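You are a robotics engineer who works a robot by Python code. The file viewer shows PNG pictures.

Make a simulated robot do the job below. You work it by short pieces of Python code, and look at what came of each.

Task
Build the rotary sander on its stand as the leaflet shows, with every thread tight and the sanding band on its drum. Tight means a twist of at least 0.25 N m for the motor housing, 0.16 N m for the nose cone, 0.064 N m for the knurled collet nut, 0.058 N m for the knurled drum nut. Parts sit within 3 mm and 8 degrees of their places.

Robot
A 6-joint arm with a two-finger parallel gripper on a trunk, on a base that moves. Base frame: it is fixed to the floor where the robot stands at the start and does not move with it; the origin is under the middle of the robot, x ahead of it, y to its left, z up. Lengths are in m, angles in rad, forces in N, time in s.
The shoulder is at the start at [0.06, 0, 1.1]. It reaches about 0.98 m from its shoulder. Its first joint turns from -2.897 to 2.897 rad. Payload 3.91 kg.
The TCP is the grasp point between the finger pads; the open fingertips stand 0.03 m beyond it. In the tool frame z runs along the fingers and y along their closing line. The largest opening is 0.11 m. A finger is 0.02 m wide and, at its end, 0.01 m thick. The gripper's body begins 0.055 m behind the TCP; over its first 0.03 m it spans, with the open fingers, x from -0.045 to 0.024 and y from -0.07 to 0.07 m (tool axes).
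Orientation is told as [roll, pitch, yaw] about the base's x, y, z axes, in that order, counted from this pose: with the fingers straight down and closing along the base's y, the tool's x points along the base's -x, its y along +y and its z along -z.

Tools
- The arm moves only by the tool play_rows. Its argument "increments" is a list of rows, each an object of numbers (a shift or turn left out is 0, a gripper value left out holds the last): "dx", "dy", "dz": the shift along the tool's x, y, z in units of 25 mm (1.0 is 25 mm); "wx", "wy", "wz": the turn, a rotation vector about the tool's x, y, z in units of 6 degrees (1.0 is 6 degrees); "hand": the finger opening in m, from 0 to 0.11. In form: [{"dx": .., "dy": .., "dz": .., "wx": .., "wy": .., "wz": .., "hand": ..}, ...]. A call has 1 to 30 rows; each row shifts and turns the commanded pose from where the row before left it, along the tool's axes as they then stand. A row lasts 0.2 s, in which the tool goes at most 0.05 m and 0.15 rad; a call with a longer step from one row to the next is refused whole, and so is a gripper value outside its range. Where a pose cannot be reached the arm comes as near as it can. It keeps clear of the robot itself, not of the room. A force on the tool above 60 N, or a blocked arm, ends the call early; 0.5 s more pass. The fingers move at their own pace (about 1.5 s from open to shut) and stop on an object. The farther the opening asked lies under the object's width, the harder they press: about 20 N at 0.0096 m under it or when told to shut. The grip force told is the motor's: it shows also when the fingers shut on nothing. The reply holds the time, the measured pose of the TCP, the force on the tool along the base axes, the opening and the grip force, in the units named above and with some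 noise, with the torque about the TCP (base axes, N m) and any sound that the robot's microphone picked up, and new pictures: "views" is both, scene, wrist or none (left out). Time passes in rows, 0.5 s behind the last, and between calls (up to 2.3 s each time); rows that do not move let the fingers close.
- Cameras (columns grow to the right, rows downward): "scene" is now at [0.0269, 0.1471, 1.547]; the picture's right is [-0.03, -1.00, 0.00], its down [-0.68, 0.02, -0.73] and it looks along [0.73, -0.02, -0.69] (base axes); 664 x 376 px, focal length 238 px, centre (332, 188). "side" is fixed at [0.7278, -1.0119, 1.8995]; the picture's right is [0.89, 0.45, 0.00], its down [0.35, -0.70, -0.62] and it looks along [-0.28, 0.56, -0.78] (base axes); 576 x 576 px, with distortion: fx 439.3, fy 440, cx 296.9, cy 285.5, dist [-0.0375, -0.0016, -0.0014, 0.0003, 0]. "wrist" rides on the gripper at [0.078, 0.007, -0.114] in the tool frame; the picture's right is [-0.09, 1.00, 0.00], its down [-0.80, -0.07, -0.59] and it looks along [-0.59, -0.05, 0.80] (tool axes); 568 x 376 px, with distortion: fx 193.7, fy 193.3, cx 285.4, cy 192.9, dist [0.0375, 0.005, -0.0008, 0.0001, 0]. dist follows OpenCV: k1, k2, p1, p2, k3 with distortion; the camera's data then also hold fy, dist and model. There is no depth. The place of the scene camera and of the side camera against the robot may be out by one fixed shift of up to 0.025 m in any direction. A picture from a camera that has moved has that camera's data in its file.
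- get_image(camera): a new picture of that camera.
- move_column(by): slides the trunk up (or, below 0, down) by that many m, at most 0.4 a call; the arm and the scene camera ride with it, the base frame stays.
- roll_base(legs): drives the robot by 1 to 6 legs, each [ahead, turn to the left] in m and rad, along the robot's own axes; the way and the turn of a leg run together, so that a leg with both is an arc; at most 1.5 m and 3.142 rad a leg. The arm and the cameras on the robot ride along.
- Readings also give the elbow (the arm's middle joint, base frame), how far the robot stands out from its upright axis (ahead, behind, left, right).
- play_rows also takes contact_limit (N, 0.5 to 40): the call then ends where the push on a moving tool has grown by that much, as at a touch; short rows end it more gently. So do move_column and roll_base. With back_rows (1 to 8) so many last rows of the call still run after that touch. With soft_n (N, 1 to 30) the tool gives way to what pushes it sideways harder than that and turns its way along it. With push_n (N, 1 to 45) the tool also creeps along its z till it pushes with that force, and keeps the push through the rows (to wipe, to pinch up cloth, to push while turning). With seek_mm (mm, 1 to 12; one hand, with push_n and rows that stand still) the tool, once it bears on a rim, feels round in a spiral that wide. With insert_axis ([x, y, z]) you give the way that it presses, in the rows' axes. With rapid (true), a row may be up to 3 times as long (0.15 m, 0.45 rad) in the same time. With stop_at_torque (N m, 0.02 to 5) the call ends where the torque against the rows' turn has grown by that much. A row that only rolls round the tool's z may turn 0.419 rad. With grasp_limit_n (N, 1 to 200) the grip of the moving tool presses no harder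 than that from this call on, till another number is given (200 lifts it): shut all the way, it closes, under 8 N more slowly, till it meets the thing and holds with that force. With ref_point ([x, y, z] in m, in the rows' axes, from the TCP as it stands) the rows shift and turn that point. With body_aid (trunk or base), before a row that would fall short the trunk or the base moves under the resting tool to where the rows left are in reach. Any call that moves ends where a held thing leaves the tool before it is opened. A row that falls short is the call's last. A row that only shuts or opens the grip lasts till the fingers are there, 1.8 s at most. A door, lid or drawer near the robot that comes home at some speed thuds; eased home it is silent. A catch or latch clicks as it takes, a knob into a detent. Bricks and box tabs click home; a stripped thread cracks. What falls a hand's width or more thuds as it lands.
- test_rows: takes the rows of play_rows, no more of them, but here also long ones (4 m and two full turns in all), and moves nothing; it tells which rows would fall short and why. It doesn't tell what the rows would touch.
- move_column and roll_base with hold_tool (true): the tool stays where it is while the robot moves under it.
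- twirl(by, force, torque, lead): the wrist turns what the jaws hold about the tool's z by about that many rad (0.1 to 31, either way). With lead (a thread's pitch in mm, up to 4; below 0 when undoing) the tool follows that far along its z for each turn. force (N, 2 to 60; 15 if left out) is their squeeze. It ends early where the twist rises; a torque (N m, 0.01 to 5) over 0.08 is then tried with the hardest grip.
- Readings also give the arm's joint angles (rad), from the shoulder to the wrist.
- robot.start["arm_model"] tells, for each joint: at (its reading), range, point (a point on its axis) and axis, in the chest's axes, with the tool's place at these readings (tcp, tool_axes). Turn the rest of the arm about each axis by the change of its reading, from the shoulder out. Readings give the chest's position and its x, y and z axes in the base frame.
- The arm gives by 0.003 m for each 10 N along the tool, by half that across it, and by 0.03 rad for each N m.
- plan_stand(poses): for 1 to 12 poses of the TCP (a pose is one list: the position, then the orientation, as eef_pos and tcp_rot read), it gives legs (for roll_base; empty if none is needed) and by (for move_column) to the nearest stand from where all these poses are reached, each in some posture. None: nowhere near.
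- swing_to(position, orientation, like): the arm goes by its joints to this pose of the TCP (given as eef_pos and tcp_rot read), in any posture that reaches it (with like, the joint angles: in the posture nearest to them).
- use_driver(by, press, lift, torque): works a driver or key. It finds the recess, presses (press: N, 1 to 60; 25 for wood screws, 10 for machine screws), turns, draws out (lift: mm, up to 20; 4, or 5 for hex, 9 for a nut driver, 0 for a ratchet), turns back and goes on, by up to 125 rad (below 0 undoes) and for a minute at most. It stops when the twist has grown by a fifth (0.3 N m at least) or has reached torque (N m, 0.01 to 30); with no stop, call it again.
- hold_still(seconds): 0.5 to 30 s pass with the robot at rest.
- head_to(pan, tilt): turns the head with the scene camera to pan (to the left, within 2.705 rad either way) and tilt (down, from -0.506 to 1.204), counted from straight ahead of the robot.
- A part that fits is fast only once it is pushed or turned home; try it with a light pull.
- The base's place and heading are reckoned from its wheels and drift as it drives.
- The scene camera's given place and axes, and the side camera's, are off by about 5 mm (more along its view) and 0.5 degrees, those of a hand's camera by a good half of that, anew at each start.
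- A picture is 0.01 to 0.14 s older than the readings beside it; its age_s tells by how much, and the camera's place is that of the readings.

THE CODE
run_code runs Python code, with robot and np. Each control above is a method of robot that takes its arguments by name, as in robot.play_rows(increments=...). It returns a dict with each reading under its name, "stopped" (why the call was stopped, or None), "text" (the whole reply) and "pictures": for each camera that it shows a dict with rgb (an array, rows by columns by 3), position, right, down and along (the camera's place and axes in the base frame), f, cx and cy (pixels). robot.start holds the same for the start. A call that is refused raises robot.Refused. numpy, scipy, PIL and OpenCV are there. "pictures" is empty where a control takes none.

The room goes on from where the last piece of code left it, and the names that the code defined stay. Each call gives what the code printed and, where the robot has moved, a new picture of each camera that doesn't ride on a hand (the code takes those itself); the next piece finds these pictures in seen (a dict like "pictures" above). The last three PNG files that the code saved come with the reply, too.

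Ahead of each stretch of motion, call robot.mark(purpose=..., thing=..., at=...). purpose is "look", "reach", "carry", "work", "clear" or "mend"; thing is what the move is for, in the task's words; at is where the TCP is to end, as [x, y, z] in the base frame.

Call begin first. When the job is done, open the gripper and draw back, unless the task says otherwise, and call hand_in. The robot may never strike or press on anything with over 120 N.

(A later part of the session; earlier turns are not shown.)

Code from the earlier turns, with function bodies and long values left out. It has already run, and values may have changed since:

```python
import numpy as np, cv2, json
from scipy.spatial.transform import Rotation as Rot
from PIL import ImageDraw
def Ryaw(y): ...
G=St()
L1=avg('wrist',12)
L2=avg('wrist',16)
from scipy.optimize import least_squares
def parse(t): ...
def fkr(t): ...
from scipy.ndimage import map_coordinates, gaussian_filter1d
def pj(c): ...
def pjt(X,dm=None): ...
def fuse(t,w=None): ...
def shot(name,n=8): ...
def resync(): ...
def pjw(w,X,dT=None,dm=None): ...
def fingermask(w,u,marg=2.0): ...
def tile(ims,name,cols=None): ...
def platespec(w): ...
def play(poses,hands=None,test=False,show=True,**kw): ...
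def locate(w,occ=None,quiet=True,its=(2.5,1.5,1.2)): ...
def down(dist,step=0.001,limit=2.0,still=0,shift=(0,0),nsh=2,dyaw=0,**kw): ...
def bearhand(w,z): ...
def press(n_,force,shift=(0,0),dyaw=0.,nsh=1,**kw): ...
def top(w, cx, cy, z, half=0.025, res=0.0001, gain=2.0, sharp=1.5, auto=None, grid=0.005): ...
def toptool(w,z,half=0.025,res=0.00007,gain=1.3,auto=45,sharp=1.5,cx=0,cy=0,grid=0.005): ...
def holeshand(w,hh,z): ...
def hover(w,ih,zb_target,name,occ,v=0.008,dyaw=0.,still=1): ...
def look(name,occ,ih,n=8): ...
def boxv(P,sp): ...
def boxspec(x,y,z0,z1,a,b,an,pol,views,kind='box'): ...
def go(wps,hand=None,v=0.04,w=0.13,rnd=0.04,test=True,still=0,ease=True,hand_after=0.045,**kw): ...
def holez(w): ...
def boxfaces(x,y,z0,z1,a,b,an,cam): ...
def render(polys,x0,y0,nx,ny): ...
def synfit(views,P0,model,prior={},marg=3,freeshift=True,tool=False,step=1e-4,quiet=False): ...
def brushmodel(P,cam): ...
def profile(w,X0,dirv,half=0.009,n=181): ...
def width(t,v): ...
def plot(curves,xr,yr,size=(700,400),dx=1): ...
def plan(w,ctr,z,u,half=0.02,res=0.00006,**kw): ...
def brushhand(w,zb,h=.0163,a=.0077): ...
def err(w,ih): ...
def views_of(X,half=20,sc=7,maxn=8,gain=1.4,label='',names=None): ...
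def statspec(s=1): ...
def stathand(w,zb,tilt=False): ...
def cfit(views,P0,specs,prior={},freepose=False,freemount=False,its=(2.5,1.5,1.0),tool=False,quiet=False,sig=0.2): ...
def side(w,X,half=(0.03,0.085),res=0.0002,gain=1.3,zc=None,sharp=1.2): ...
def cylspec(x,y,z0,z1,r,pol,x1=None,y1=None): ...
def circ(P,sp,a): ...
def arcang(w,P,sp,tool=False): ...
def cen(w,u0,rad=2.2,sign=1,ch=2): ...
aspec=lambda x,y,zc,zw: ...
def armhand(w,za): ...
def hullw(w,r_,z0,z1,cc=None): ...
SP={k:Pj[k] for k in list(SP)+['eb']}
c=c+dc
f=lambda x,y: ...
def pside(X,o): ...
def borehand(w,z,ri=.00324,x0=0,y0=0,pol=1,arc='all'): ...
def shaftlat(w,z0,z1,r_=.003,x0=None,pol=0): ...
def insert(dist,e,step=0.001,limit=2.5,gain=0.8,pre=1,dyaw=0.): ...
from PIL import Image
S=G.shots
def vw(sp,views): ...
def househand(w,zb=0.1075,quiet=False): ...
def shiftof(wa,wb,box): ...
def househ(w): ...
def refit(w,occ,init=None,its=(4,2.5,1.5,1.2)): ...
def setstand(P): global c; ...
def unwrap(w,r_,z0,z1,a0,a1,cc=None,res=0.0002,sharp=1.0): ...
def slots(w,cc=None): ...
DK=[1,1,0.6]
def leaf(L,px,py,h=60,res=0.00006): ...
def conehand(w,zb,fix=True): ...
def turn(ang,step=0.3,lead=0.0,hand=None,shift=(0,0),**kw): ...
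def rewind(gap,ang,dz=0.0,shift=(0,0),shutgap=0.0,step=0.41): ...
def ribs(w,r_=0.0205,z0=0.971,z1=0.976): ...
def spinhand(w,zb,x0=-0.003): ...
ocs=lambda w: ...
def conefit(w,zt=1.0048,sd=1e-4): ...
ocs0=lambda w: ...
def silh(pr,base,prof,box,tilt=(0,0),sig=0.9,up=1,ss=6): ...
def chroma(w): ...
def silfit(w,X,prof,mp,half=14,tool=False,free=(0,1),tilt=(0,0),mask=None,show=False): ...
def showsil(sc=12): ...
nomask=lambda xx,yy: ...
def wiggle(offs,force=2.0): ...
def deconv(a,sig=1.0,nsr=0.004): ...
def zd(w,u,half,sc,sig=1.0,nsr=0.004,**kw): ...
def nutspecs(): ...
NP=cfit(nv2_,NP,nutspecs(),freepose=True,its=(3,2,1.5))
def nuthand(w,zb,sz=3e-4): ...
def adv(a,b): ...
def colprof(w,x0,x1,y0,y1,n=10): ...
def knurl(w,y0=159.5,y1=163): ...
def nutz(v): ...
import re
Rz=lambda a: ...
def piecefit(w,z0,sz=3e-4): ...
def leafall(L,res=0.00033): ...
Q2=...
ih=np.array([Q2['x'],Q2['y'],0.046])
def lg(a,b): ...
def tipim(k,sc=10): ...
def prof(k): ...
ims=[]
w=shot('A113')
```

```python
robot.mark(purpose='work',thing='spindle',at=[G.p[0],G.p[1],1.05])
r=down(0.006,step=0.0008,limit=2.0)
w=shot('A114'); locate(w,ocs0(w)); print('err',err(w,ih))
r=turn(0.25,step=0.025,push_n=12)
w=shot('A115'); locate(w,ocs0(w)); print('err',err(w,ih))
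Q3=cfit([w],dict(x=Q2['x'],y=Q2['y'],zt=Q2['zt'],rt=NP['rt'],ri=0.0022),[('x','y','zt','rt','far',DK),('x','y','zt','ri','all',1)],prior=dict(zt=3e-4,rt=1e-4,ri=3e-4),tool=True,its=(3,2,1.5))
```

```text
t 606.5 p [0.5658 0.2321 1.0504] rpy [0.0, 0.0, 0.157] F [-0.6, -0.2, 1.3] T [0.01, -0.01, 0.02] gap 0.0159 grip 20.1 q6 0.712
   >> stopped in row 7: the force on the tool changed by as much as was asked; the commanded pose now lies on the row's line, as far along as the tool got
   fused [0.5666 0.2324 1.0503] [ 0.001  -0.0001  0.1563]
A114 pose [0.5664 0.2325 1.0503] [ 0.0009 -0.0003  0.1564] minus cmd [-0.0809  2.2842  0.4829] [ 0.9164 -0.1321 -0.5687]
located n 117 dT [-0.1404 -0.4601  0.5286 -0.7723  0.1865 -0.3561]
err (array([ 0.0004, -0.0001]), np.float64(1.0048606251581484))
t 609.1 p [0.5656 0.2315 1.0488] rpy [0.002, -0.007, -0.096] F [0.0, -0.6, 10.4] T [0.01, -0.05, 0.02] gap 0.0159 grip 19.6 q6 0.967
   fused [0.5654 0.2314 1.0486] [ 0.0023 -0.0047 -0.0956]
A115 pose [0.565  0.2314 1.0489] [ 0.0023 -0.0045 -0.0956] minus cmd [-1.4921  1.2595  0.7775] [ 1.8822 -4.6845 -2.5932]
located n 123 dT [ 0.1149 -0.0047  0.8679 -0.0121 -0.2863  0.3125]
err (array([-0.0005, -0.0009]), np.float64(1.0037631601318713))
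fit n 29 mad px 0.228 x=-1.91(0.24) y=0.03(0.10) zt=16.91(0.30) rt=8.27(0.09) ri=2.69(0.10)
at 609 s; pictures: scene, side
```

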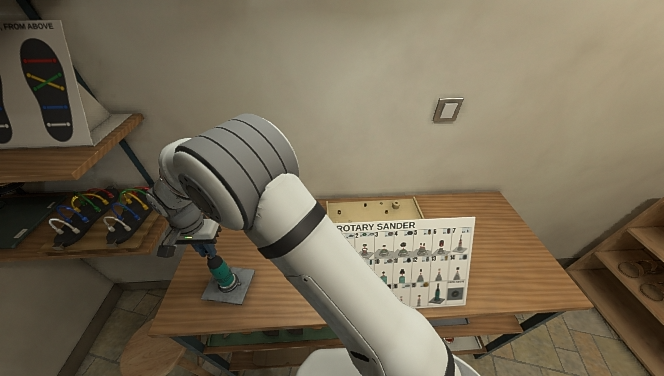

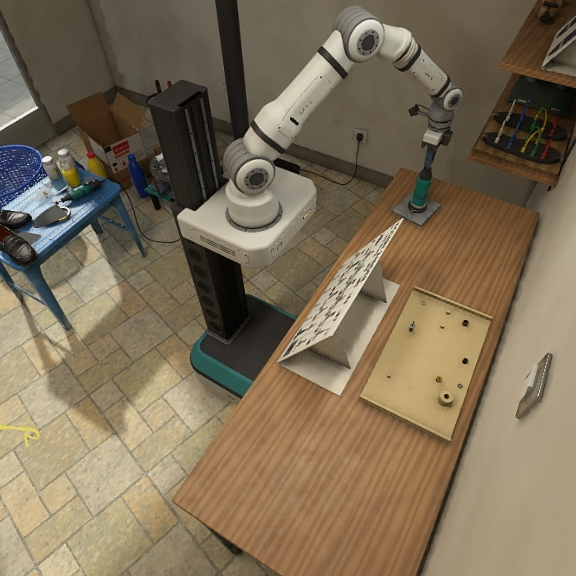

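```python
for i,t in enumerate(G.log[:130]):
    try: p_,R_=fuse(t)
    except Exception: continue
    m=re.search(r'mean force: \[(.*?)\]',t) or re.search(r'wrist_force: \[(.*?)\]',t); fz=float(m.group(1).split(',')[2]); g=float(re.search(r'finger_gap: ([-\d.]+)',t).group(1))
    if p_[1]>0.1 and p_[2]<1.1: print(i,re.search(r'time: ([\d.]+)',t).group(1),np.round(p_,4),'Fz',fz,'gap',g,'STOP' if 'stopped' in t else '',re.findall('heard.*',t))
ims=views_of([0.8069,-0.1475,0.837],half=16,sc=12,maxn=6); tile(ims,'a.png',3)
tile([leaf(L2,915*0.33/0.3,410*0.33/0.3,35,0.00005),leaf(L1,860*0.33/0.3,555*0.33/0.3,70,0.0001),leaf(L1,1030*0.33/0.3,565*0.33/0.3,70,0.0001)],'b.png')
```

```text
11 29.2 [0.5534 0.125  0.9653] Fz -0.4 gap 0.0505  []
12 30.5 [0.5507 0.2088 0.9345] Fz -1.1 gap 0.0505  []
13 31.4 [0.5515 0.2091 0.8987] Fz 0.1 gap 0.0505  []
14 34.9 [0.551  0.2092 0.881 ] Fz 1.7 gap 0.0505 STOP []
15 35.8 [0.5506 0.2102 0.8809] Fz 0.44 gap 0.0607  []
21 47.6 [0.5527 0.2089 0.9262] Fz -0.2 gap 0.0374  []
22 48.6 [0.5521 0.2098 0.9054] Fz 0.0 gap 0.0374  []
23 51.4 [0.554  0.2096 0.8951] Fz -0.2 gap 0.0374 STOP []
24 52.2 [0.553  0.2087 0.8955] Fz 0.0 gap 0.0464  []
28 62.3 [0.5537 0.2093 0.9133] Fz 0.1 gap 0.0179  []
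29 63.3 [0.5532 0.2085 0.9024] Fz -0.25 gap 0.0179  []
30 65.4 [0.5527 0.21   0.899 ] Fz 0.6 gap 0.0179 STOP []
31 66.5 [0.5531 0.2095 0.8991] Fz 2.9 gap 0.0179  []
32 67.2 [0.5544 0.2093 0.8976] Fz 0.4 gap 0.0256  []
36 78.6 [0.5531 0.2084 0.9202] Fz 0.2 gap 0.0379  []
37 79.6 [0.5536 0.2096 0.9076] Fz 0.1 gap 0.0379  []
38 82.1 [0.5539 0.2096 0.9007] Fz 0.9 gap 0.0379 STOP []
39 83.1 [0.5538 0.2093 0.9002] Fz 7.28 gap 0.0379  []
40 83.8 [0.5538 0.2094 0.9002] Fz -0.3 gap 0.0459  []
42 91.3 [0.5537 0.2086 0.9251] Fz -0.5 gap 0.0374  []
43 92.2 [0.5531 0.2092 0.9119] Fz 0.1 gap 0.0374  []
44 94.3 [0.5531 0.2104 0.9056] Fz 1.3 gap 0.0374 STOP []
45 95.1 [0.5539 0.2091 0.9053] Fz 0.2 gap 0.0459  []
50 108.0 [0.5512 0.2185 0.9366] Fz 0.6 gap 0.007  []
51 108.9 [0.5516 0.2219 0.9253] Fz -0.1 gap 0.007  []
52 110.0 [0.5514 0.2204 0.9245] Fz 0.4 gap 0.007 STOP []
53 113.5 [0.5512 0.2205 0.9145] Fz 1.1 gap 0.007 STOP []
54 114.2 [0.5516 0.221  0.9147] Fz 0.09 gap 0.0137  []
58 126.5 [0.5547 0.1992 0.9407] Fz -0.4 gap 0.0067  []
59 127.4 [0.5553 0.1985 0.9271] Fz 0.4 gap 0.0067  []
60 130.6 [0.5559 0.1988 0.916 ] Fz 1.2 gap 0.0067 STOP []
61 131.5 [0.5559 0.1997 0.9161] Fz 0.85 gap 0.0109  []
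62 132.5 [0.5573 0.2032 0.9661] Fz 0.1 gap 0.0109  []
66 145.6 [0.5529 0.2087 0.9693] Fz -2.0 gap 0.0378  []
67 146.6 [0.5525 0.2098 0.9532] Fz -1.6 gap 0.0378  []
68 150.4 [0.5517 0.2101 0.9402] Fz -1.6 gap 0.0378 STOP []
69 151.4 [0.5511 0.2097 0.9402] Fz -0.29 gap 0.0465  []
74 165.9 [0.5529 0.2101 1.084 ] Fz -2.08 gap 0.0058  []
75 167.4 [0.5537 0.2088 1.0412] Fz -1.61 gap 0.0058  []
76 173.5 [0.5528 0.2094 0.9993] Fz -2.3 gap 0.0058 STOP []
77 174.2 [0.5529 0.2098 0.999 ] Fz -0.21 gap 0.0185  []
81 186.6 [0.5529 0.2085 1.0809] Fz 0.1 gap 0.0361  []
82 187.8 [0.5526 0.2103 1.0477] Fz 0.05 gap 0.0361  []
83 191.4 [0.5528 0.2096 1.0314] Fz 0.3 gap 0.0361  []
84 194.2 [0.552  0.2082 0.9829] Fz 0.2 gap 0.0361  []
85 196.0 [0.5518 0.2086 0.9773] Fz 1.6 gap 0.0361 STOP []
86 197.3 [0.5523 0.2082 0.9772] Fz 6.52 gap 0.0361  []
87 198.1 [0.5523 0.2086 0.9773] Fz 0.1 gap 0.0479  []
91 211.0 [0.551  0.2087 1.0729] Fz -0.6 gap 0.0464  []
92 216.4 [0.5536 0.2095 0.9982] Fz -1.4 gap 0.0464  []
93 218.3 [0.5533 0.2099 0.9774] Fz -1.1 gap 0.0464  []
94 220.3 [0.5526 0.2096 0.9709] Fz -1.7 gap 0.0463 STOP []
95 223.0 [0.5527 0.2102 0.9698] Fz 0.2 gap 0.0463  []
96 283.5 [0.5526 0.2086 0.968 ] Fz -0.15 gap 0.071  []
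97 346.2 [0.5373 0.2181 0.9704] Fz 0.56 gap 0.0 STOP []
98 347.6 [0.5377 0.2184 0.9707] Fz 0.05 gap 0.0675  []
99 349.4 [0.5673 0.2319 0.967 ] Fz 0.1 gap 0.0675  []
100 350.6 [0.5671 0.2322 0.9675] Fz 0.5 gap 0.0463  []
101 354.9 [0.5676 0.2324 0.9677] Fz 1.1 gap 0.046  []
102 355.4 [0.5676 0.2324 0.9677] Fz 0.44 gap 0.046  []
103 355.9 [0.5676 0.2324 0.9676] Fz 1.22 gap 0.046  []
104 356.4 [0.5676 0.2324 0.9676] Fz 0.83 gap 0.046  []
105 359.7 [0.5675 0.2324 0.9681] Fz 0.1 gap 0.0455 STOP []
106 360.4 [0.5676 0.2324 0.9679] Fz -0.04 gap 0.0555  []
110 373.1 [0.5664 0.2311 1.0525] Fz -0.6 gap 0.0174  []
111 376.5 [0.5668 0.2327 1.0384] Fz -0.3 gap 0.0174  []
112 378.9 [0.5671 0.232  1.0076] Fz 0.3 gap 0.0174  []
113 381.2 [0.5668 0.233  1.0026] Fz 1.4 gap 0.0174 STOP []
114 381.8 [0.5672 0.2326 1.0034] Fz 0.3 gap 0.0462  []
118 394.7 [0.5651 0.233  1.0503] Fz 1.3 gap 0.0402  []
119 398.0 [0.5676 0.2312 1.0135] Fz -1.0 gap 0.0402  []
120 400.6 [0.5673 0.2321 1.0041] Fz -0.1 gap 0.0402 STOP []
121 405.0 [0.567  0.2327 1.0027] Fz 0.6 gap 0.0402  []
122 410.3 [0.567  0.2328 1.002 ] Fz 0.4 gap 0.0398  []
123 414.6 [0.5672 0.2322 1.0003] Fz -0.1 gap 0.0398  []
124 419.5 [0.567  0.2318 1.0009] Fz 0.2 gap 0.0398  []
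125 421.3 [0.5672 0.2321 1.0003] Fz 0.6 gap 0.0395 STOP []
126 423.4 [0.5669 0.2323 1.0012] Fz 0.4 gap 0.0395  []
127 424.1 [0.5672 0.2325 1.0007] Fz 0.08 gap 0.0498  []
at 609 s; pictures: a.png, b.png
```

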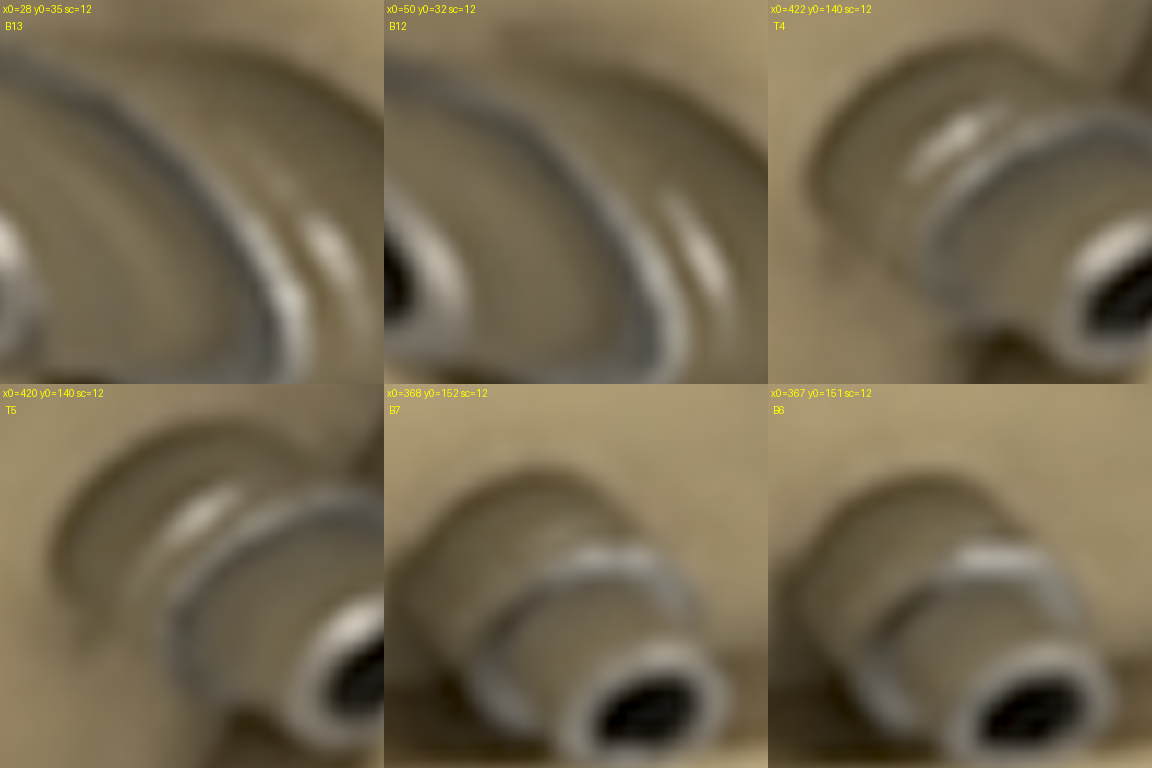

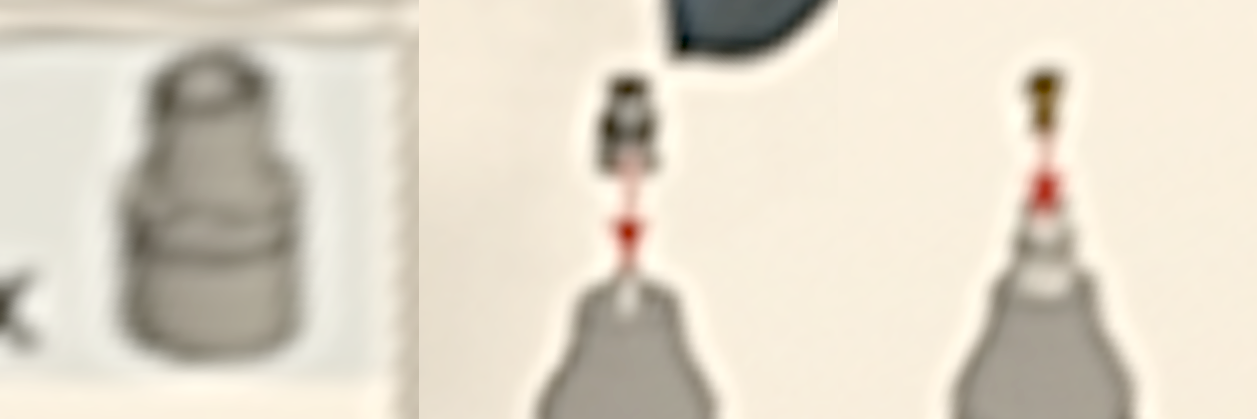

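```python
def axprof(k,z0=0.995,z1=1.03):
    v=S[k]; g=deconv(v['rgbf'],0.9,0.01).sum(2)/3
    az=v['position'][:2]-c; az/=np.linalg.norm(az)
    zs=np.arange(z0-0.02,z1,0.0001)
    out=[]
    ey=np.array([-az[1],az[0]])
    for s_ in(-0.0007,0,0.0007):
        u=pjw(v,np.c_[np.full(len(zs),c[0]+s_*ey[0]),np.full(len(zs),c[1]+s_*ey[1]),zs]); out.append(map_coordinates(g,[u[:,1],u[:,0]],order=3))
    d=np.linalg.norm(v['position'][:2]-c); h=v['position'][2]
    return zs,np.mean(out,0),d,h
im=Image.new('RGB',(1400,1000),'white'); dr=ImageDraw.Draw(im)
for j,k in enumerate(['A68','A69','A105','A106','A107']):
    zs,pf,d,h=axprof(k); y0=200*(j+1)-10
    dr.line([(float((z-0.975)*25000),float(y0-min(v,260)*0.7)) for z,v in zip(zs,pf)],fill='black'); dr.text((5,y0-170),k,fill='red')
    ap=lambda r_,z:h-(h-z)*d/(d-r_)   # apparent z on the axis of a point r_ nearer to the camera
    for lab,r_,z in(('cone near',.0116,1.0048),('hole near',.00434,1.0048),('shaft base',.003,1.0048),('tip near',.003,1.0145),('tip mid',0,1.0145),('tip far',-.003,1.0145),('cone far',-.0116,1.0048)):
        x=(ap(r_,z)-0.975)*25000; dr.line([x,y0,x,y0-180],fill='blue'); dr.text((x+2,y0-180+ (12 if 'tip' in lab or 'base' in lab else 0)),lab,fill='blue')
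for z in np.arange(0.975,1.031,0.001): dr.line([(z-0.975)*25000,995,(z-0.975)*25000,1000],fill='red')
im.save('a.png')
```

```text
at 609 s; pictures: a.png
```

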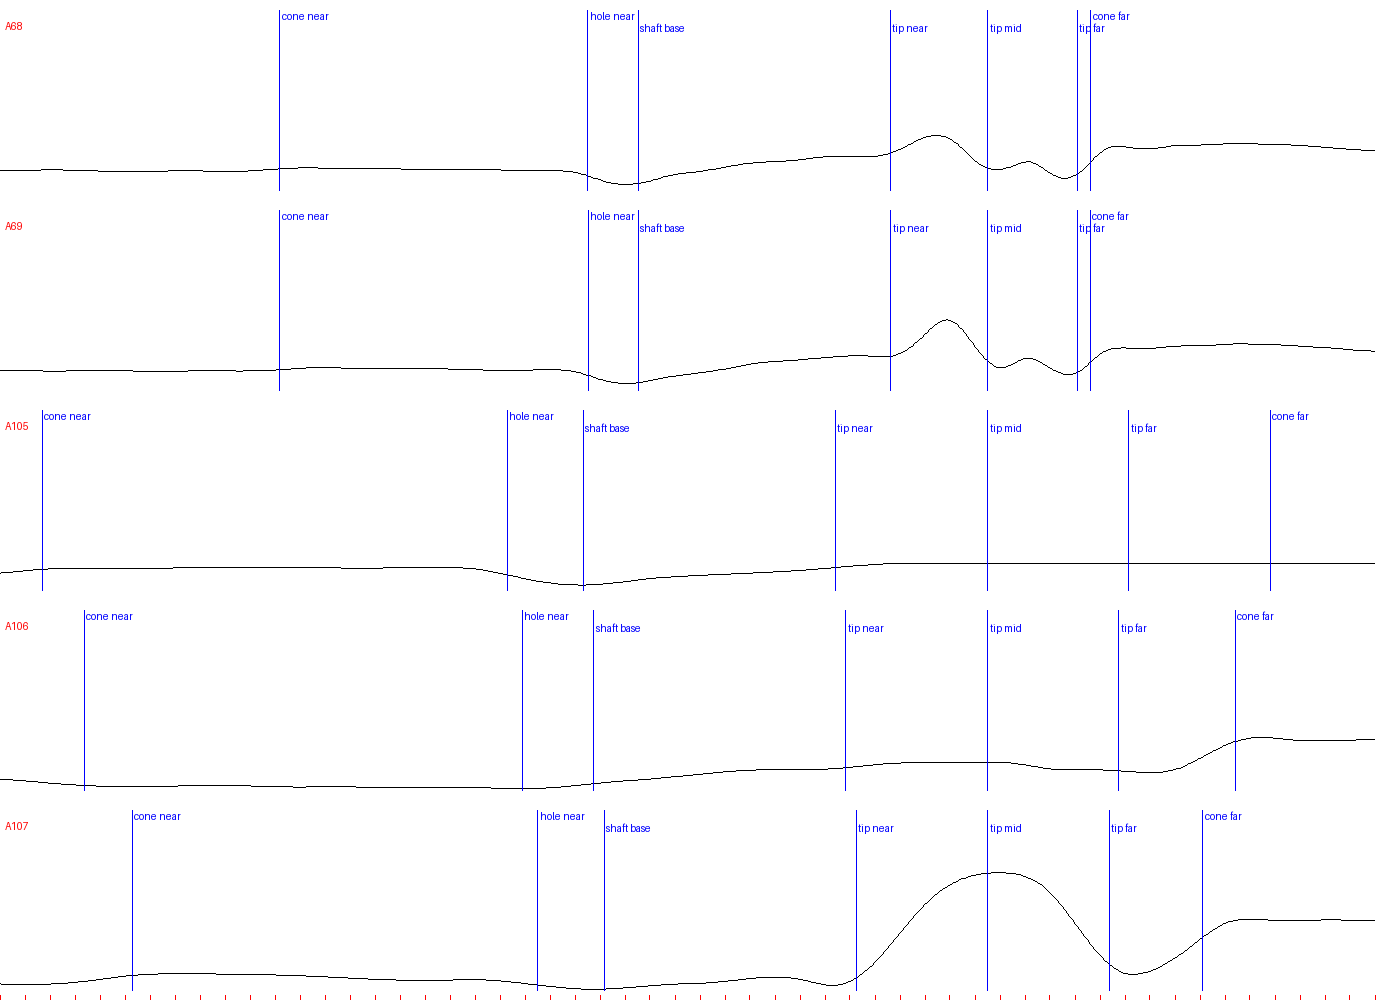

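```python
robot.mark(purpose='work',thing='spindle',at=[c[0],c[1],1.065])
r=press(4,1.0)
resync(); G.C[:3,:3]=Ryaw(-0.093); G.C[:2,3]=[0.5665,0.2303]
p=G.C[:3,3].copy(); R=G.C[:3,:3].copy()
q=np.array([0.5667,0.2308,1.0685])
ps=[(p,R),(p,R)]+[(p+(q-p)*f,Ryaw(-0.093+0.55*g)) for f,g in((0.3,0.0),(0.65,0.25),(1,0.5),(1,0.75),(1,1.0))]
r=play(ps,[0.025]*len(ps))
w=shot('A116'); locate(w,ocs0(w)); print('err',err(w,[0,0,0.03]))
def nuttop(w,z=1.035,sz=1e-4):
    return cfit([w],dict(x=c[0],y=c[1],zt=z,rt=NP['rt'],ri=0.0022),[('x','y','zt','rt','far',DK),('x','y','zt','ri','all',1)],prior=dict(zt=sz,rt=1e-4,ri=3e-4),its=(3,2,1.5))
nuttop(w); conefit(w); nuttop(S['A101']); conefit(S['A101'])
tile([zd(S[k],pjw(S[k],[c[0],c[1],1.02])[0],28,10,auto=99) for k in('A101','A116')],'a.png')
```

```text
t 610.0 p [0.5661 0.2318 1.0491] rpy [-0.001, -0.002, -0.093] F [0.1, -0.04, 3.51] T [-0.02, 0.04, 0.01] gap 0.0159 grip 20.5 q6 0.967
   fused [0.5657 0.2318 1.0498] [-0.0007 -0.0014 -0.0944]
t 612.1 p [0.5651 0.2316 1.0683] rpy [0.0, -0.003, 0.46] F [0.3, 0.6, 0.2] T [-0.02, -0.03, 0.0] gap 0.0248 grip 0.1 q6 0.41
   fused [0.5656 0.2322 1.0683] [ 0.0007 -0.0035  0.4606]
A116 pose [0.5653 0.2322 1.0682] [ 0.0007 -0.0029  0.4605] minus cmd [-1.3618  1.4378 -0.2757] [ 1.896  -2.2485  3.5259]
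located n 113 dT [ 0.0774  0.117   0.4077 -0.0147 -0.261  -0.1672]
err (array([-0.0016,  0.    ]), np.float64(1.0386321174958515))
fit n 31 mad px 0.128 x=566.00(0.14) y=232.51(0.10) zt=1035.00(0.10) rt=8.41(0.08) ri=2.29(0.12)
fit n 30 mad px 0.252 x=566.64(0.15) y=232.61(0.15) zt=1004.80(0.10) r0=20.45(0.10)
fit n 32 mad px 0.136 x=566.99(0.13) y=232.25(0.10) zt=1035.00(0.10) rt=8.31(0.08) ri=2.50(0.11)
fit n 30 mad px 0.348 x=566.34(0.16) y=233.04(0.18) zt=1004.80(0.10) r0=20.42(0.10)
at 612 s; pictures: scene, side, a.png
```

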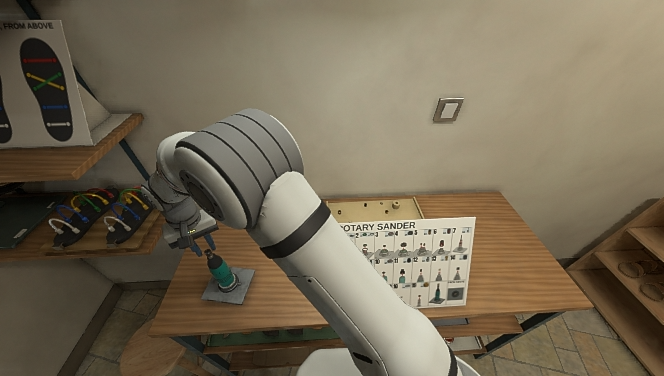

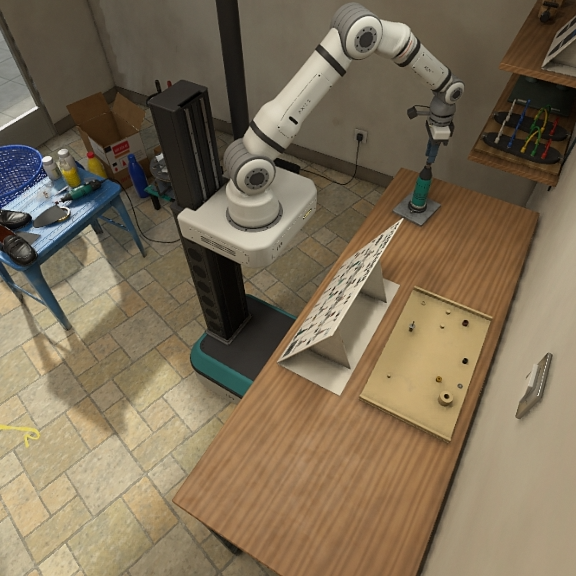

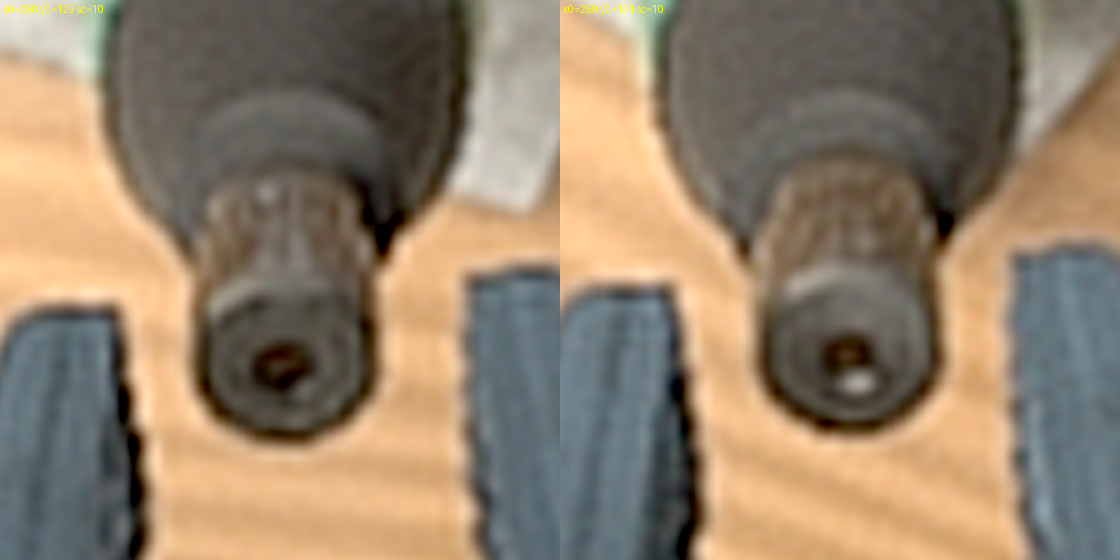

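```python
p=G.C[:3,3].copy(); R=G.C[:3,:3].copy()
q=p+[0.0010,0.0,0]
r=play([(p,R),(q,R),(q,R)]+[(q-[0,0,0.0008*(i+1)],R) for i in range(10)],[0.006]*13,contact_limit=1.8)
w=shot('A117'); locate(w,ocs0(w)); print('err',err(w,[0,0,0.03]))
zd(w,pjw(w,[c[0],c[1],1.02])[0],28,12,auto=99).save('a.png')
```

```text
t 614.8 p [0.566  0.2321 1.0654] rpy [0.0, -0.003, 0.46] F [0.1, 0.5, 1.7] T [-0.02, 0.0, 0.02] gap 0.0059 grip 0.0 q6 0.41
   >> stopped in row 9: the force on the tool changed by as much as was asked; the commanded pose now lies on the row's line, as far along as the tool got
   fused [0.5668 0.2323 1.0658] [ 0.0008 -0.0036  0.4594]
A117 pose [0.5665 0.2323 1.0656] [ 0.0009 -0.0034  0.4595] minus cmd [-1.2061  1.4821 -0.3719] [ 2.3532 -2.6368  2.4559]
located n 113 dT [-0.1511  0.1154  0.3648 -0.0595  0.1224 -0.0918]
err (array([-0.0007,  0.0001]), np.float64(1.0360014712411076))
at 615 s; pictures: scene, side, a.png
```

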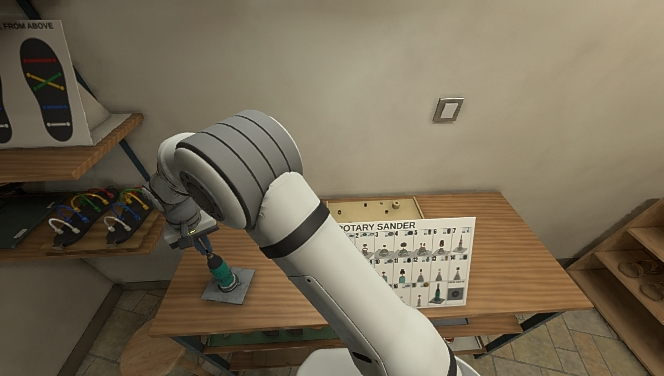

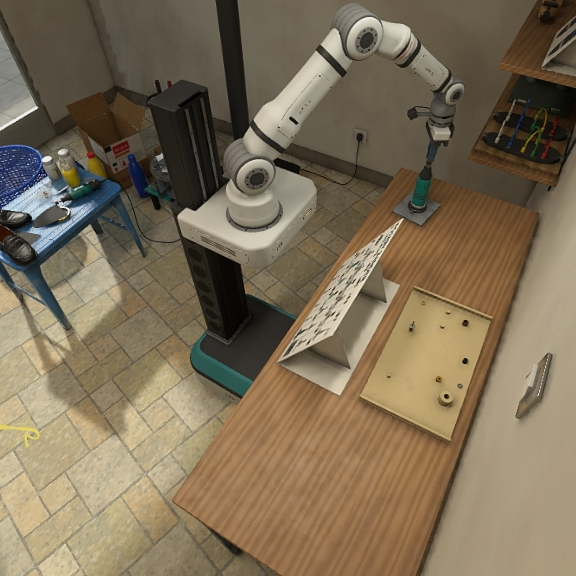

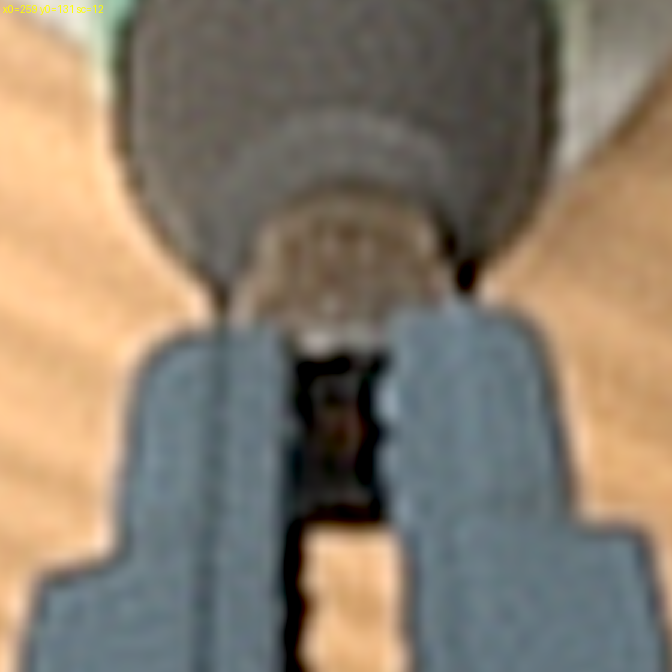

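```python
r=press(10,30)
w=shot('A118'); locate(w,ocs0(w)); print('err',err(w,[0,0,0.03]))
zd(w,pjw(w,[c[0],c[1],1.02])[0],28,12,auto=99).save('a.png')
```

```text
t 617.0 p [0.5669 0.2325 1.0648] rpy [0.003, -0.014, 0.461] F [0.05, -0.21, 25.01] T [0.02, 0.01, 0.0] gap 0.0059 grip 0.0 q6 0.41
   fused [0.5671 0.2311 1.0637] [ 0.0039 -0.0138  0.4602]
A118 pose [0.5668 0.2312 1.0638] [ 0.0044 -0.0137  0.4601] minus cmd [-0.8623  0.4345 -0.0587] [  9.959  -10.3338   3.081 ]
located n 112 dT [ 0.2366  0.7911  0.7629  1.2209 -0.5271 -0.6662]
err (array([ 0.0003, -0.    ]), np.float64(1.0345699554427985))
at 617 s; pictures: scene, side, a.png
```

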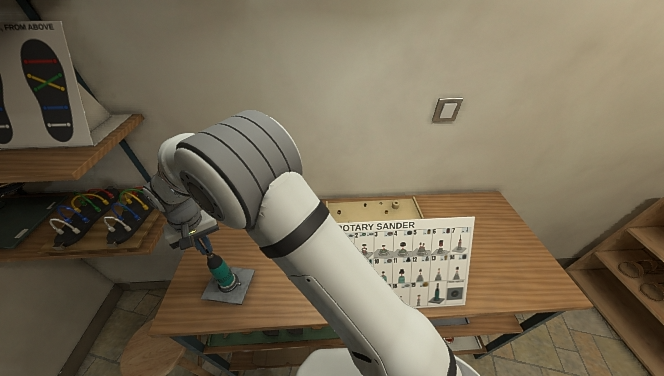

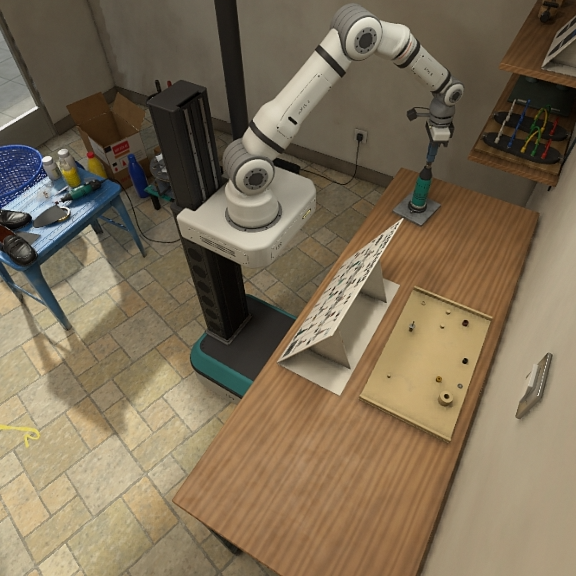

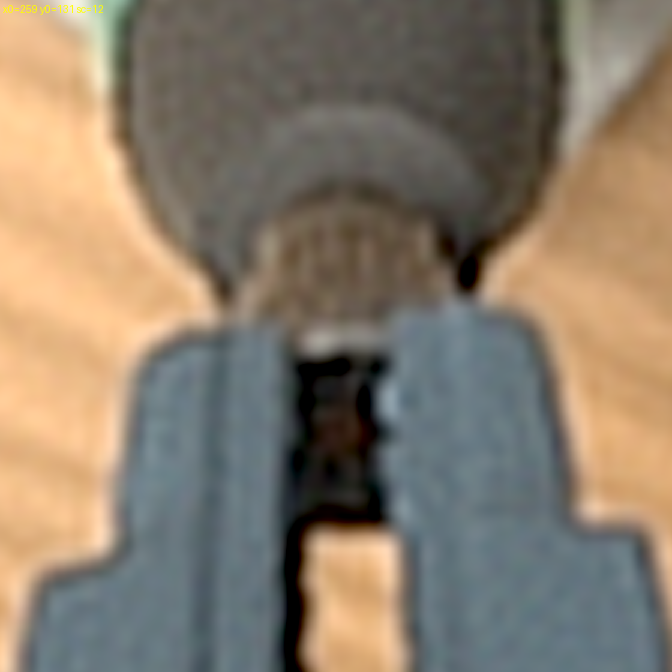

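```python
import copy
def zfree(k):
    w_=dict(S[k]); w_['occ']=ocs0(w_)
    cfit([w_],dict(SP),[platespec(w_)],prior={k_:0 for k_ in SP},freepose=True,its=(2.5,1.5,1.2),quiet=True); d=G.fit['dT'][0]
    # plate size only: free plate height
    return w_['T0'][0][2],w_['T0'][0][2]+d[2]
print(SP)
for k in ['A95','A96','A97','A98','A99','A100','A117','A118','A102','A109','A110','A111','A114','A115']:
    t=S[k]['text']; print(k,np.round(zfree(k),4),'eef',parse(t)[0][2],'fk',round((fkr(t)[0]+G.fkb)[2],4),re.search(r'wrist_force: \[(.*?)\]',t).group(1))
lg(148,169)
tile([zd(S[k],(287,165),(24,30),10,auto=99) for k in('A99','A118','A117')],'a.png')
```

```text
{'sx': np.float64(0.5667322391477025), 'sy': np.float64(0.2323568310107254), 'pz': np.float64(0.8312482656104943), 'pt': 0.0, 'pa': np.float64(0.05899890773766664), 'pb': np.float64(0.06908321122440993), 'psi': np.float64(-0.24404815923816378), 'eb': np.float64(7.918619068748086e-05)}
A95 [1.0659 1.0672] eef 1.0654 fk 1.0666 -0.7, -0.5, 1.3
A96 [1.0649 1.0662] eef 1.0649 fk 1.065 0.2, 0.6, 20.5
A97 [1.0648 1.0661] eef 1.0643 fk 1.0648 -0.4, -1.0, 36.3
A98 [1.065  1.0661] eef 1.0645 fk 1.0654 0.1, 0.5, 2.3
A99 [1.065  1.0656] eef 1.0657 fk 1.0653 -1.2, 0.1, 34.2
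A100 [1.0651 1.0659] eef 1.0654 fk 1.0649 0.8, 0.3, 3.4
A117 [1.0656 1.066 ] eef 1.0654 fk 1.0661 0.1, 0.5, 1.7
A118 [1.0638 1.0646] eef 1.0648 fk 1.0629 0.3, 0.0, 31.5
A102 [1.0519 1.0523] eef 1.0518 fk 1.0523 0.4, -0.1, -0.1
A109 [1.0511 1.0517] eef 1.0507 fk 1.0514 1.4, -0.1, -0.2
A110 [1.05   1.0505] eef 1.0501 fk 1.0499 -0.3, -0.7, 7.9
A111 [1.0503 1.0505] eef 1.0501 fk 1.0507 -0.6, -0.1, 8.3
A114 [1.0503 1.0508] eef 1.0504 fk 1.0503 -0.6, -0.2, 1.3
A115 [1.0489 1.0498] eef 1.0488 fk 1.0485 0.0, -0.6, 10.4
148 [ 0.7806 -0.4217  0.8844] 1.893 time: 466.7 | wrist_force: [0.3, -0.2, -0.8] | ft_torque: [-0.01, 0.0, 0.0] | finger_gap: 0.0266
149 [ 0.7812 -0.4205  0.8605] 1.893 time: 468.3 | wrist_force: [0.6, 0.0, 0.5] | ft_torque: [0.0, -0.02, 0.03] | finger_gap: 0.0266
150 [ 0.782  -0.4206  0.8606] 1.902 time: 469.1 | wrist_force: [-0.9, -0.7, -0.5] | mean force: [0.02, -0.01, 0.27] | ft_torque: [-0.02, -0.01, -0.01] | finger_gap: 0.0167
151 [0.5666 0.2308 1.07  ] -2.683 time: 474.1 | wrist_force: [-0.4, 0.1, -0.9] | ft_torque: [-0.01, -0.02, -0.01] | finger_gap: 0.0167
152 [0.5671 0.2311 1.0531] -2.684 time: 478.7 | wrist_force: [-0.3, -0.9, 1.5] | ft_torque: [-0.02, -0.01, 0.01] | finger_gap: 0.0167 | stopped in row 20: the force on the tool changed by as much as was asked; the commanded pose now lies on the row's line, as far along as the tool got
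153 [0.5673 0.2317 1.052 ] -1.9 time: 483.0 | wrist_force: [0.9, 0.9, 0.0] | ft_torque: [-0.01, -0.04, 0.0] | finger_gap: 0.0167
154 [0.5669 0.2318 1.0523] -2.686 time: 487.4 | wrist_force: [-0.7, -0.6, 1.0] | ft_torque: [0.03, 0.01, 0.01] | finger_gap: 0.0161
155 [0.5672 0.2314 1.0517] -1.907 time: 491.7 | wrist_force: [0.8, 0.8, 0.8] | ft_torque: [0.01, 0.03, 0.02] | finger_gap: 0.0161
156 [0.5678 0.2315 1.0512] -2.684 time: 495.8 | wrist_force: [-0.2, 0.8, 0.1] | ft_torque: [0.0, 0.04, 0.04] | finger_gap: 0.0162
157 [0.5672 0.232  1.0497] -1.908 time: 500.2 | wrist_force: [-0.3, 0.0, 0.1] | ft_torque: [-0.02, -0.01, 0.0] | finger_gap: 0.0163
158 [0.5671 0.2317 1.0497] -2.686 time: 504.7 | wrist_force: [0.4, 0.7, -0.1] | ft_torque: [-0.05, -0.01, -0.01] | finger_gap: 0.0166
159 [0.5677 0.2312 1.0489] -1.908 time: 509.1 | wrist_force: [-0.2, -1.0, 0.5] | ft_torque: [-0.06, 0.04, -0.01] | finger_gap: 0.0165
160 [0.5676 0.2318 1.0487] -2.689 time: 513.2 | wrist_force: [1.2, 0.0, -0.4] | ft_torque: [0.02, 0.0, 0.01] | finger_gap: 0.0166
161 [0.567  0.2322 1.0482] -1.911 time: 517.5 | wrist_force: [0.2, 0.4, 0.4] | ft_torque: [0.04, -0.04, 0.05] | finger_gap: 0.0165
162 [0.5673 0.2322 1.0484] -2.016 time: 518.3 | wrist_force: [-0.6, 0.9, 0.4] | ft_torque: [0.01, -0.01, 0.02] | finger_gap: 0.0165
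163 [0.5674 0.2321 1.0487] -2.701 time: 522.7 | wrist_force: [-0.1, 1.0, 0.3] | ft_torque: [0.01, 0.03, -0.01] | finger_gap: 0.0162
164 [0.5672 0.2317 1.0488] -1.918 time: 527.0 | wrist_force: [0.0, 0.4, 0.9] | ft_torque: [0.0, -0.01, 0.03] | finger_gap: 0.0161
165 [0.5672 0.2318 1.0487] -1.917 time: 528.4 | wrist_force: [-0.6, 0.4, -1.9] | mean force: [0.2, 0.07, -1.95] | ft_torque: [0.03, 0.01, -0.03] | finger_gap: 0.0161
166 [0.5677 0.2323 1.051 ] -1.917 time: 529.8 | wrist_force: [-0.4, -0.5, -1.1] | mean force: [-0.52, 0.12, -1.66] | ft_torque: [-0.02, 0.04, 0.01] | finger_gap: 0.0161
167 [0.5673 0.2315 1.0487] -1.917 time: 530.6 | wrist_force: [0.3, 0.6, 1.0] | ft_torque: [-0.01, 0.01, -0.01] | finger_gap: 0.0161
168 [0.5676 0.2322 1.0448] -1.918 time: 532.5 | wrist_force: [0.7, -0.3, 10.5] | mean force: [0.09, 0.19, 9.37] | ft_torque: [-0.02, -0.01, 0.0] | finger_gap: 0.0167
at 617 s; pictures: a.png
```

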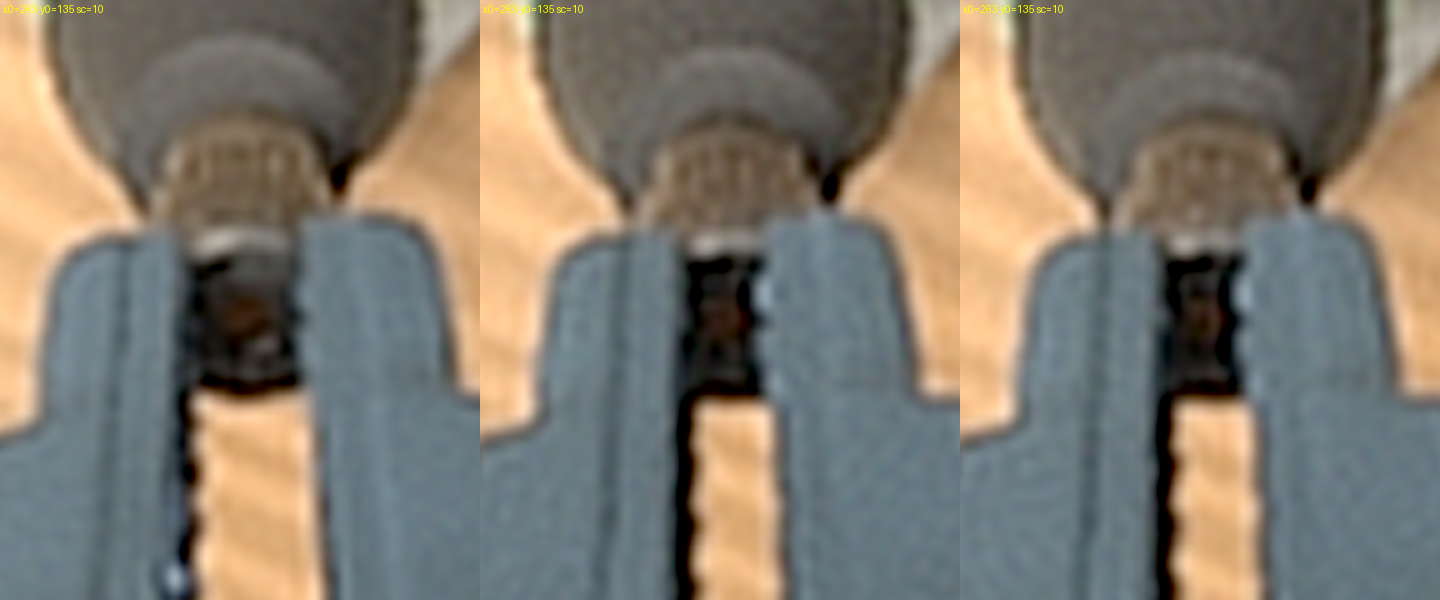

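```python
def relpose(wa,wb,masks,zs,init=None):
    """pose of wb given wa's pose, by dense alignment on known surfaces"""
    def prep(w): 
        g=np.log(w['rgbf'][...,1].astype(np.float32)+8); return cv2.GaussianBlur(g,(0,0),0.6)-cv2.GaussianBlur(g,(0,0),2.5)
    A=prep(wa);B=prep(wb); X=np.vstack(masks); ua=pjw(wa,X); ok=(ua[:,0]>3)&(ua[:,0]<564)&(ua[:,1]>3)&(ua[:,1]<372); X=X[ok]; ua=ua[ok]
    ok=fingermask(wa,ua); X=X[ok]; ua=ua[ok]
    a=map_coordinates(A,[ua[:,1],ua[:,0]],order=1)
    p0,R0_=wa['T']; d0=np.r_[wb['T'][0]-p0,Rot.from_matrix(wb['T'][1]@R0_.T).as_rotvec()]
    from scipy.ndimage import spline_filter
    Bs=spline_filter(B); As=spline_filter(A); a=map_coordinates(As,[ua[:,1],ua[:,0]],order=3,prefilter=False)
    def res(d):
        d=d*1e-3; u=pjt((X-(p0+d[:3]))@(Rot.from_rotvec(d[3:]).as_matrix()@R0_)); return map_coordinates(Bs,[u[:,1],u[:,0]],order=3,prefilter=False)-a
    s_=least_squares(res,d0*1e3,loss='soft_l1',f_scale=0.01,diff_step=None,jac='3-point'); 
    cov=np.linalg.inv(s_.jac.T@s_.jac)*np.mean(s_.fun**2)
    return s_.x.round(2),np.sqrt(np.diag(cov)).round(2),(d0*1e3).round(2),len(X)
def surf(wa):
    # table points (outside plate, not hidden), plate points, cone rim band
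    gx,gy=np.meshgrid(np.arange(0.47,0.92,0.0015),np.arange(-0.05,0.42,0.0015)); P=np.c_[gx.ravel(),gy.ravel()]
    cs,sn=np.cos(SP['psi']),np.sin(SP['psi']); L=(P-[SP['sx'],SP['sy']])@np.array([[cs,-sn],[sn,cs]])
    onp=(abs(L[:,0])<SP['pa']+0.001)&(abs(L[:,1])<SP['pb']+0.001); ont=(abs(L[:,0])>SP['pa']+0.012)|(abs(L[:,1])>SP['pb']+0.012)
    X=np.vstack([np.c_[P[onp],np.full(onp.sum(),SP['pz'])],np.c_[P[ont],np.full(ont.sum(),0.82)]])
    u=pjw(wa,X); m=np.zeros((376,568),np.uint8)
    for h in ocs0(wa): cv2.fillConvexPoly(m,np.int32(h),1)
    m=cv2.dilate(m,np.ones((7,7),np.uint8)); ui=np.clip(np.int32(u),0,[567,375]); X=X[m[ui[:,1],ui[:,0]]==0]
    return X
wa=S['A72']; Xs=surf(wa)
for k in['A71','A73','A74']: print(k,relpose(wa,S[k],[Xs],None))
tile([zd(S[k],(287,165),(18,24),12,auto=99) for k in('A72','A73','A74')],'a.png')
```

```text
A71 (array([-0.23, -0.42,  9.1 , -0.17,  0.18, -0.04]), array([0.01, 0.01, 0.01, 0.04, 0.04, 0.03]), array([-0.56, -0.53,  9.06,  0.46, -0.57,  0.29]), 50255)
A73 (array([ 0.05,  0.21,  0.28,  1.72, -1.25,  0.04]), array([0.01, 0.01, 0.01, 0.03, 0.03, 0.02]), array([-0.12,  0.3 ,  0.14,  1.56, -1.71,  0.22]), 50255)
A74 (array([ 0.19,  0.24, -1.1 ,  0.05,  0.23, -0.1 ]), array([0.01, 0.01, 0.01, 0.03, 0.03, 0.02]), array([ 0.03,  0.06, -0.94,  0.77, -0.46, -0.08]), 50255)
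at 617 s; pictures: a.png
```

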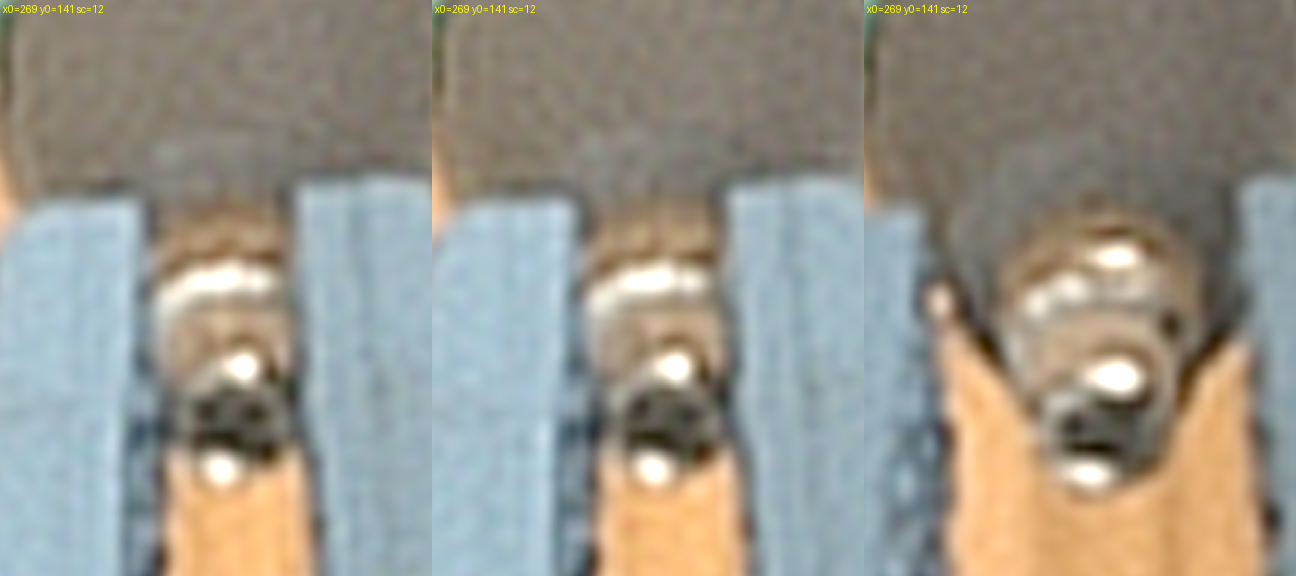

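```python
wa=S['A117']; Xs=surf(wa); print(wa['T'][0])
for k in['A116','A118','A99','A100','A101','A102','A103','A105','A109','A110','A111','A112','A113','A114','A115']:
    o=relpose(wa,S[k],[Xs],None); print(k,np.round(wa['T'][0]*1e3+o[0][:3],2),o[0][3:],o[1][2],re.search(r'wrist_force: \[(.*?)\]',S[k]['text']).group(1))
wa=S['A95']; Xs=surf(wa); print(wa['T'][0])
for k in['A96','A97','A98','A107']:
    o=relpose(wa,S[k],[Xs],None); print(k,np.round(wa['T'][0]*1e3+o[0][:3],2),o[0][3:],o[1][2],re.search(r'wrist_force: \[(.*?)\]',S[k]['text']).group(1))
```

```text
[0.5663 0.2324 1.066 ]
A116 [ 565.19  232.13 1068.52] [ 1.   -1.1   1.64] 0.08 0.3, 0.6, 0.2
A118 [ 566.93  232.01 1065.24] [ 8.31 -8.65 -0.65] 0.01 0.3, 0.0, 31.5
A99 [ 567.05  233.2  1065.98] [ 6.32 -8.69 24.35] 0.03 -1.2, 0.1, 34.2
A100 [ 569.09  234.32 1066.64] [   8.5    -4.17 -300.94] 0.19 0.8, 0.3, 3.4
A101 [ 567.57  233.97 1069.55] [  -1.64    5.85 -299.39] 0.25 0.5, -0.9, -0.2
A102 [ 566.31  232.3  1052.38] [  -0.16    2.48 -299.54] 0.19 0.4, -0.1, -0.1
A103 [ 566.93  232.86 1058.16] [  -1.83    4.38 -299.81] 0.19 -0.3, -0.3, -3.0
A105 [ 565.77  232.45 1060.81] [  -1.44   -2.51 -301.23] 0.18 -0.4, 0.1, -0.9
A109 [ 565.34  231.17 1051.88] [  -0.3     1.67 -301.49] 0.19 1.4, -0.1, -0.2
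A110 [ 564.9   230.72 1050.61] [   2.62   -0.43 -301.49] 0.19 -0.3, -0.7, 7.9
A111 [ 565.42  231.22 1050.73] [   2.26   -0.08 -301.96] 0.19 -0.6, -0.1, 8.3
A112 [ 565.12  230.9  1052.13] [   2.1     0.13 -301.97] 0.18 0.0, -0.4, -0.4
A113 [ 565.33  231.01 1054.6 ] [   2.29    0.2  -301.89] 0.19 -0.1, -0.1, -0.1
A114 [ 565.34  231.44 1050.91] [   2.16   -0.26 -302.05] 0.18 -0.6, -0.2, 1.3
A115 [ 565.13  231.89 1050.39] [   1.06   -1.33 -552.66] 0.29 0.0, -0.6, 10.4
[0.5672 0.2312 1.0659]
A96 [ 566.68  231.01 1065.74] [ 4.91 -4.1  -0.18] 0.01 0.2, 0.6, 20.5
A97 [ 567.54  231.49 1065.96] [ 8.6  -7.11 -0.62] 0.02 -0.4, -1.0, 36.3
A98 [ 566.93  231.38 1065.8 ] [ 0.39 -0.5   0.17] 0.01 0.1, 0.5, 2.3
A107 [ 568.34  233.91 1038.85] [-12.75  11.51  73.65] 0.16 -0.7, 0.5, -0.5
at 617 s; pictures: none, as the robot has not moved
```

```python
g=robot.get_image(camera='wrist'); print(g['text'][:600])
robot.mark(purpose='mend',thing='knurled collet nut',at=[c[0],c[1],1.065])
r=turn(-0.24,step=0.04,push_n=35)
r=turn(-0.56,step=0.08,push_n=35)
w=shot('A119'); locate(w,ocs0(w)); print('err',err(w,[0,0,0.03]))
tile([zd(S[k],(287,165),(24,30),10,auto=99) for k in('A118','A119')],'a.png')
```

```text
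taken
t 618.5 p [0.5669 0.2325 1.0647] rpy [0.001, -0.016, 0.693] F [-1.2, -1.3, 32.6] T [0.01, -0.02, 0.04] gap 0.0059 grip 0.1 q6 0.176
   fused [0.5675 0.2312 1.0641] [ 0.0018 -0.0163  0.6924]
t 620.5 p [0.5665 0.2327 1.0648] rpy [-0.009, -0.014, 1.255] F [0.1, -0.3, 36.0] T [0.03, -0.01, 0.0] gap 0.0059 grip 0.1 q6 -0.382
   fused [0.5671 0.2311 1.0638] [-0.009  -0.0143  1.2538]
A119 pose [0.5669 0.2312 1.0639] [-0.0089 -0.0141  1.254 ] minus cmd [-0.8002  0.379  -0.1297] [ 10.6606 -12.8353  -3.1022]
located n 111 dT [ 0.0524  0.9521  1.0321  1.5849 -0.0735 -0.9812]
err (array([0.0002, 0.0001]), np.float64(1.0349351930426482))
at 620 s; pictures: scene, side, a.png
```

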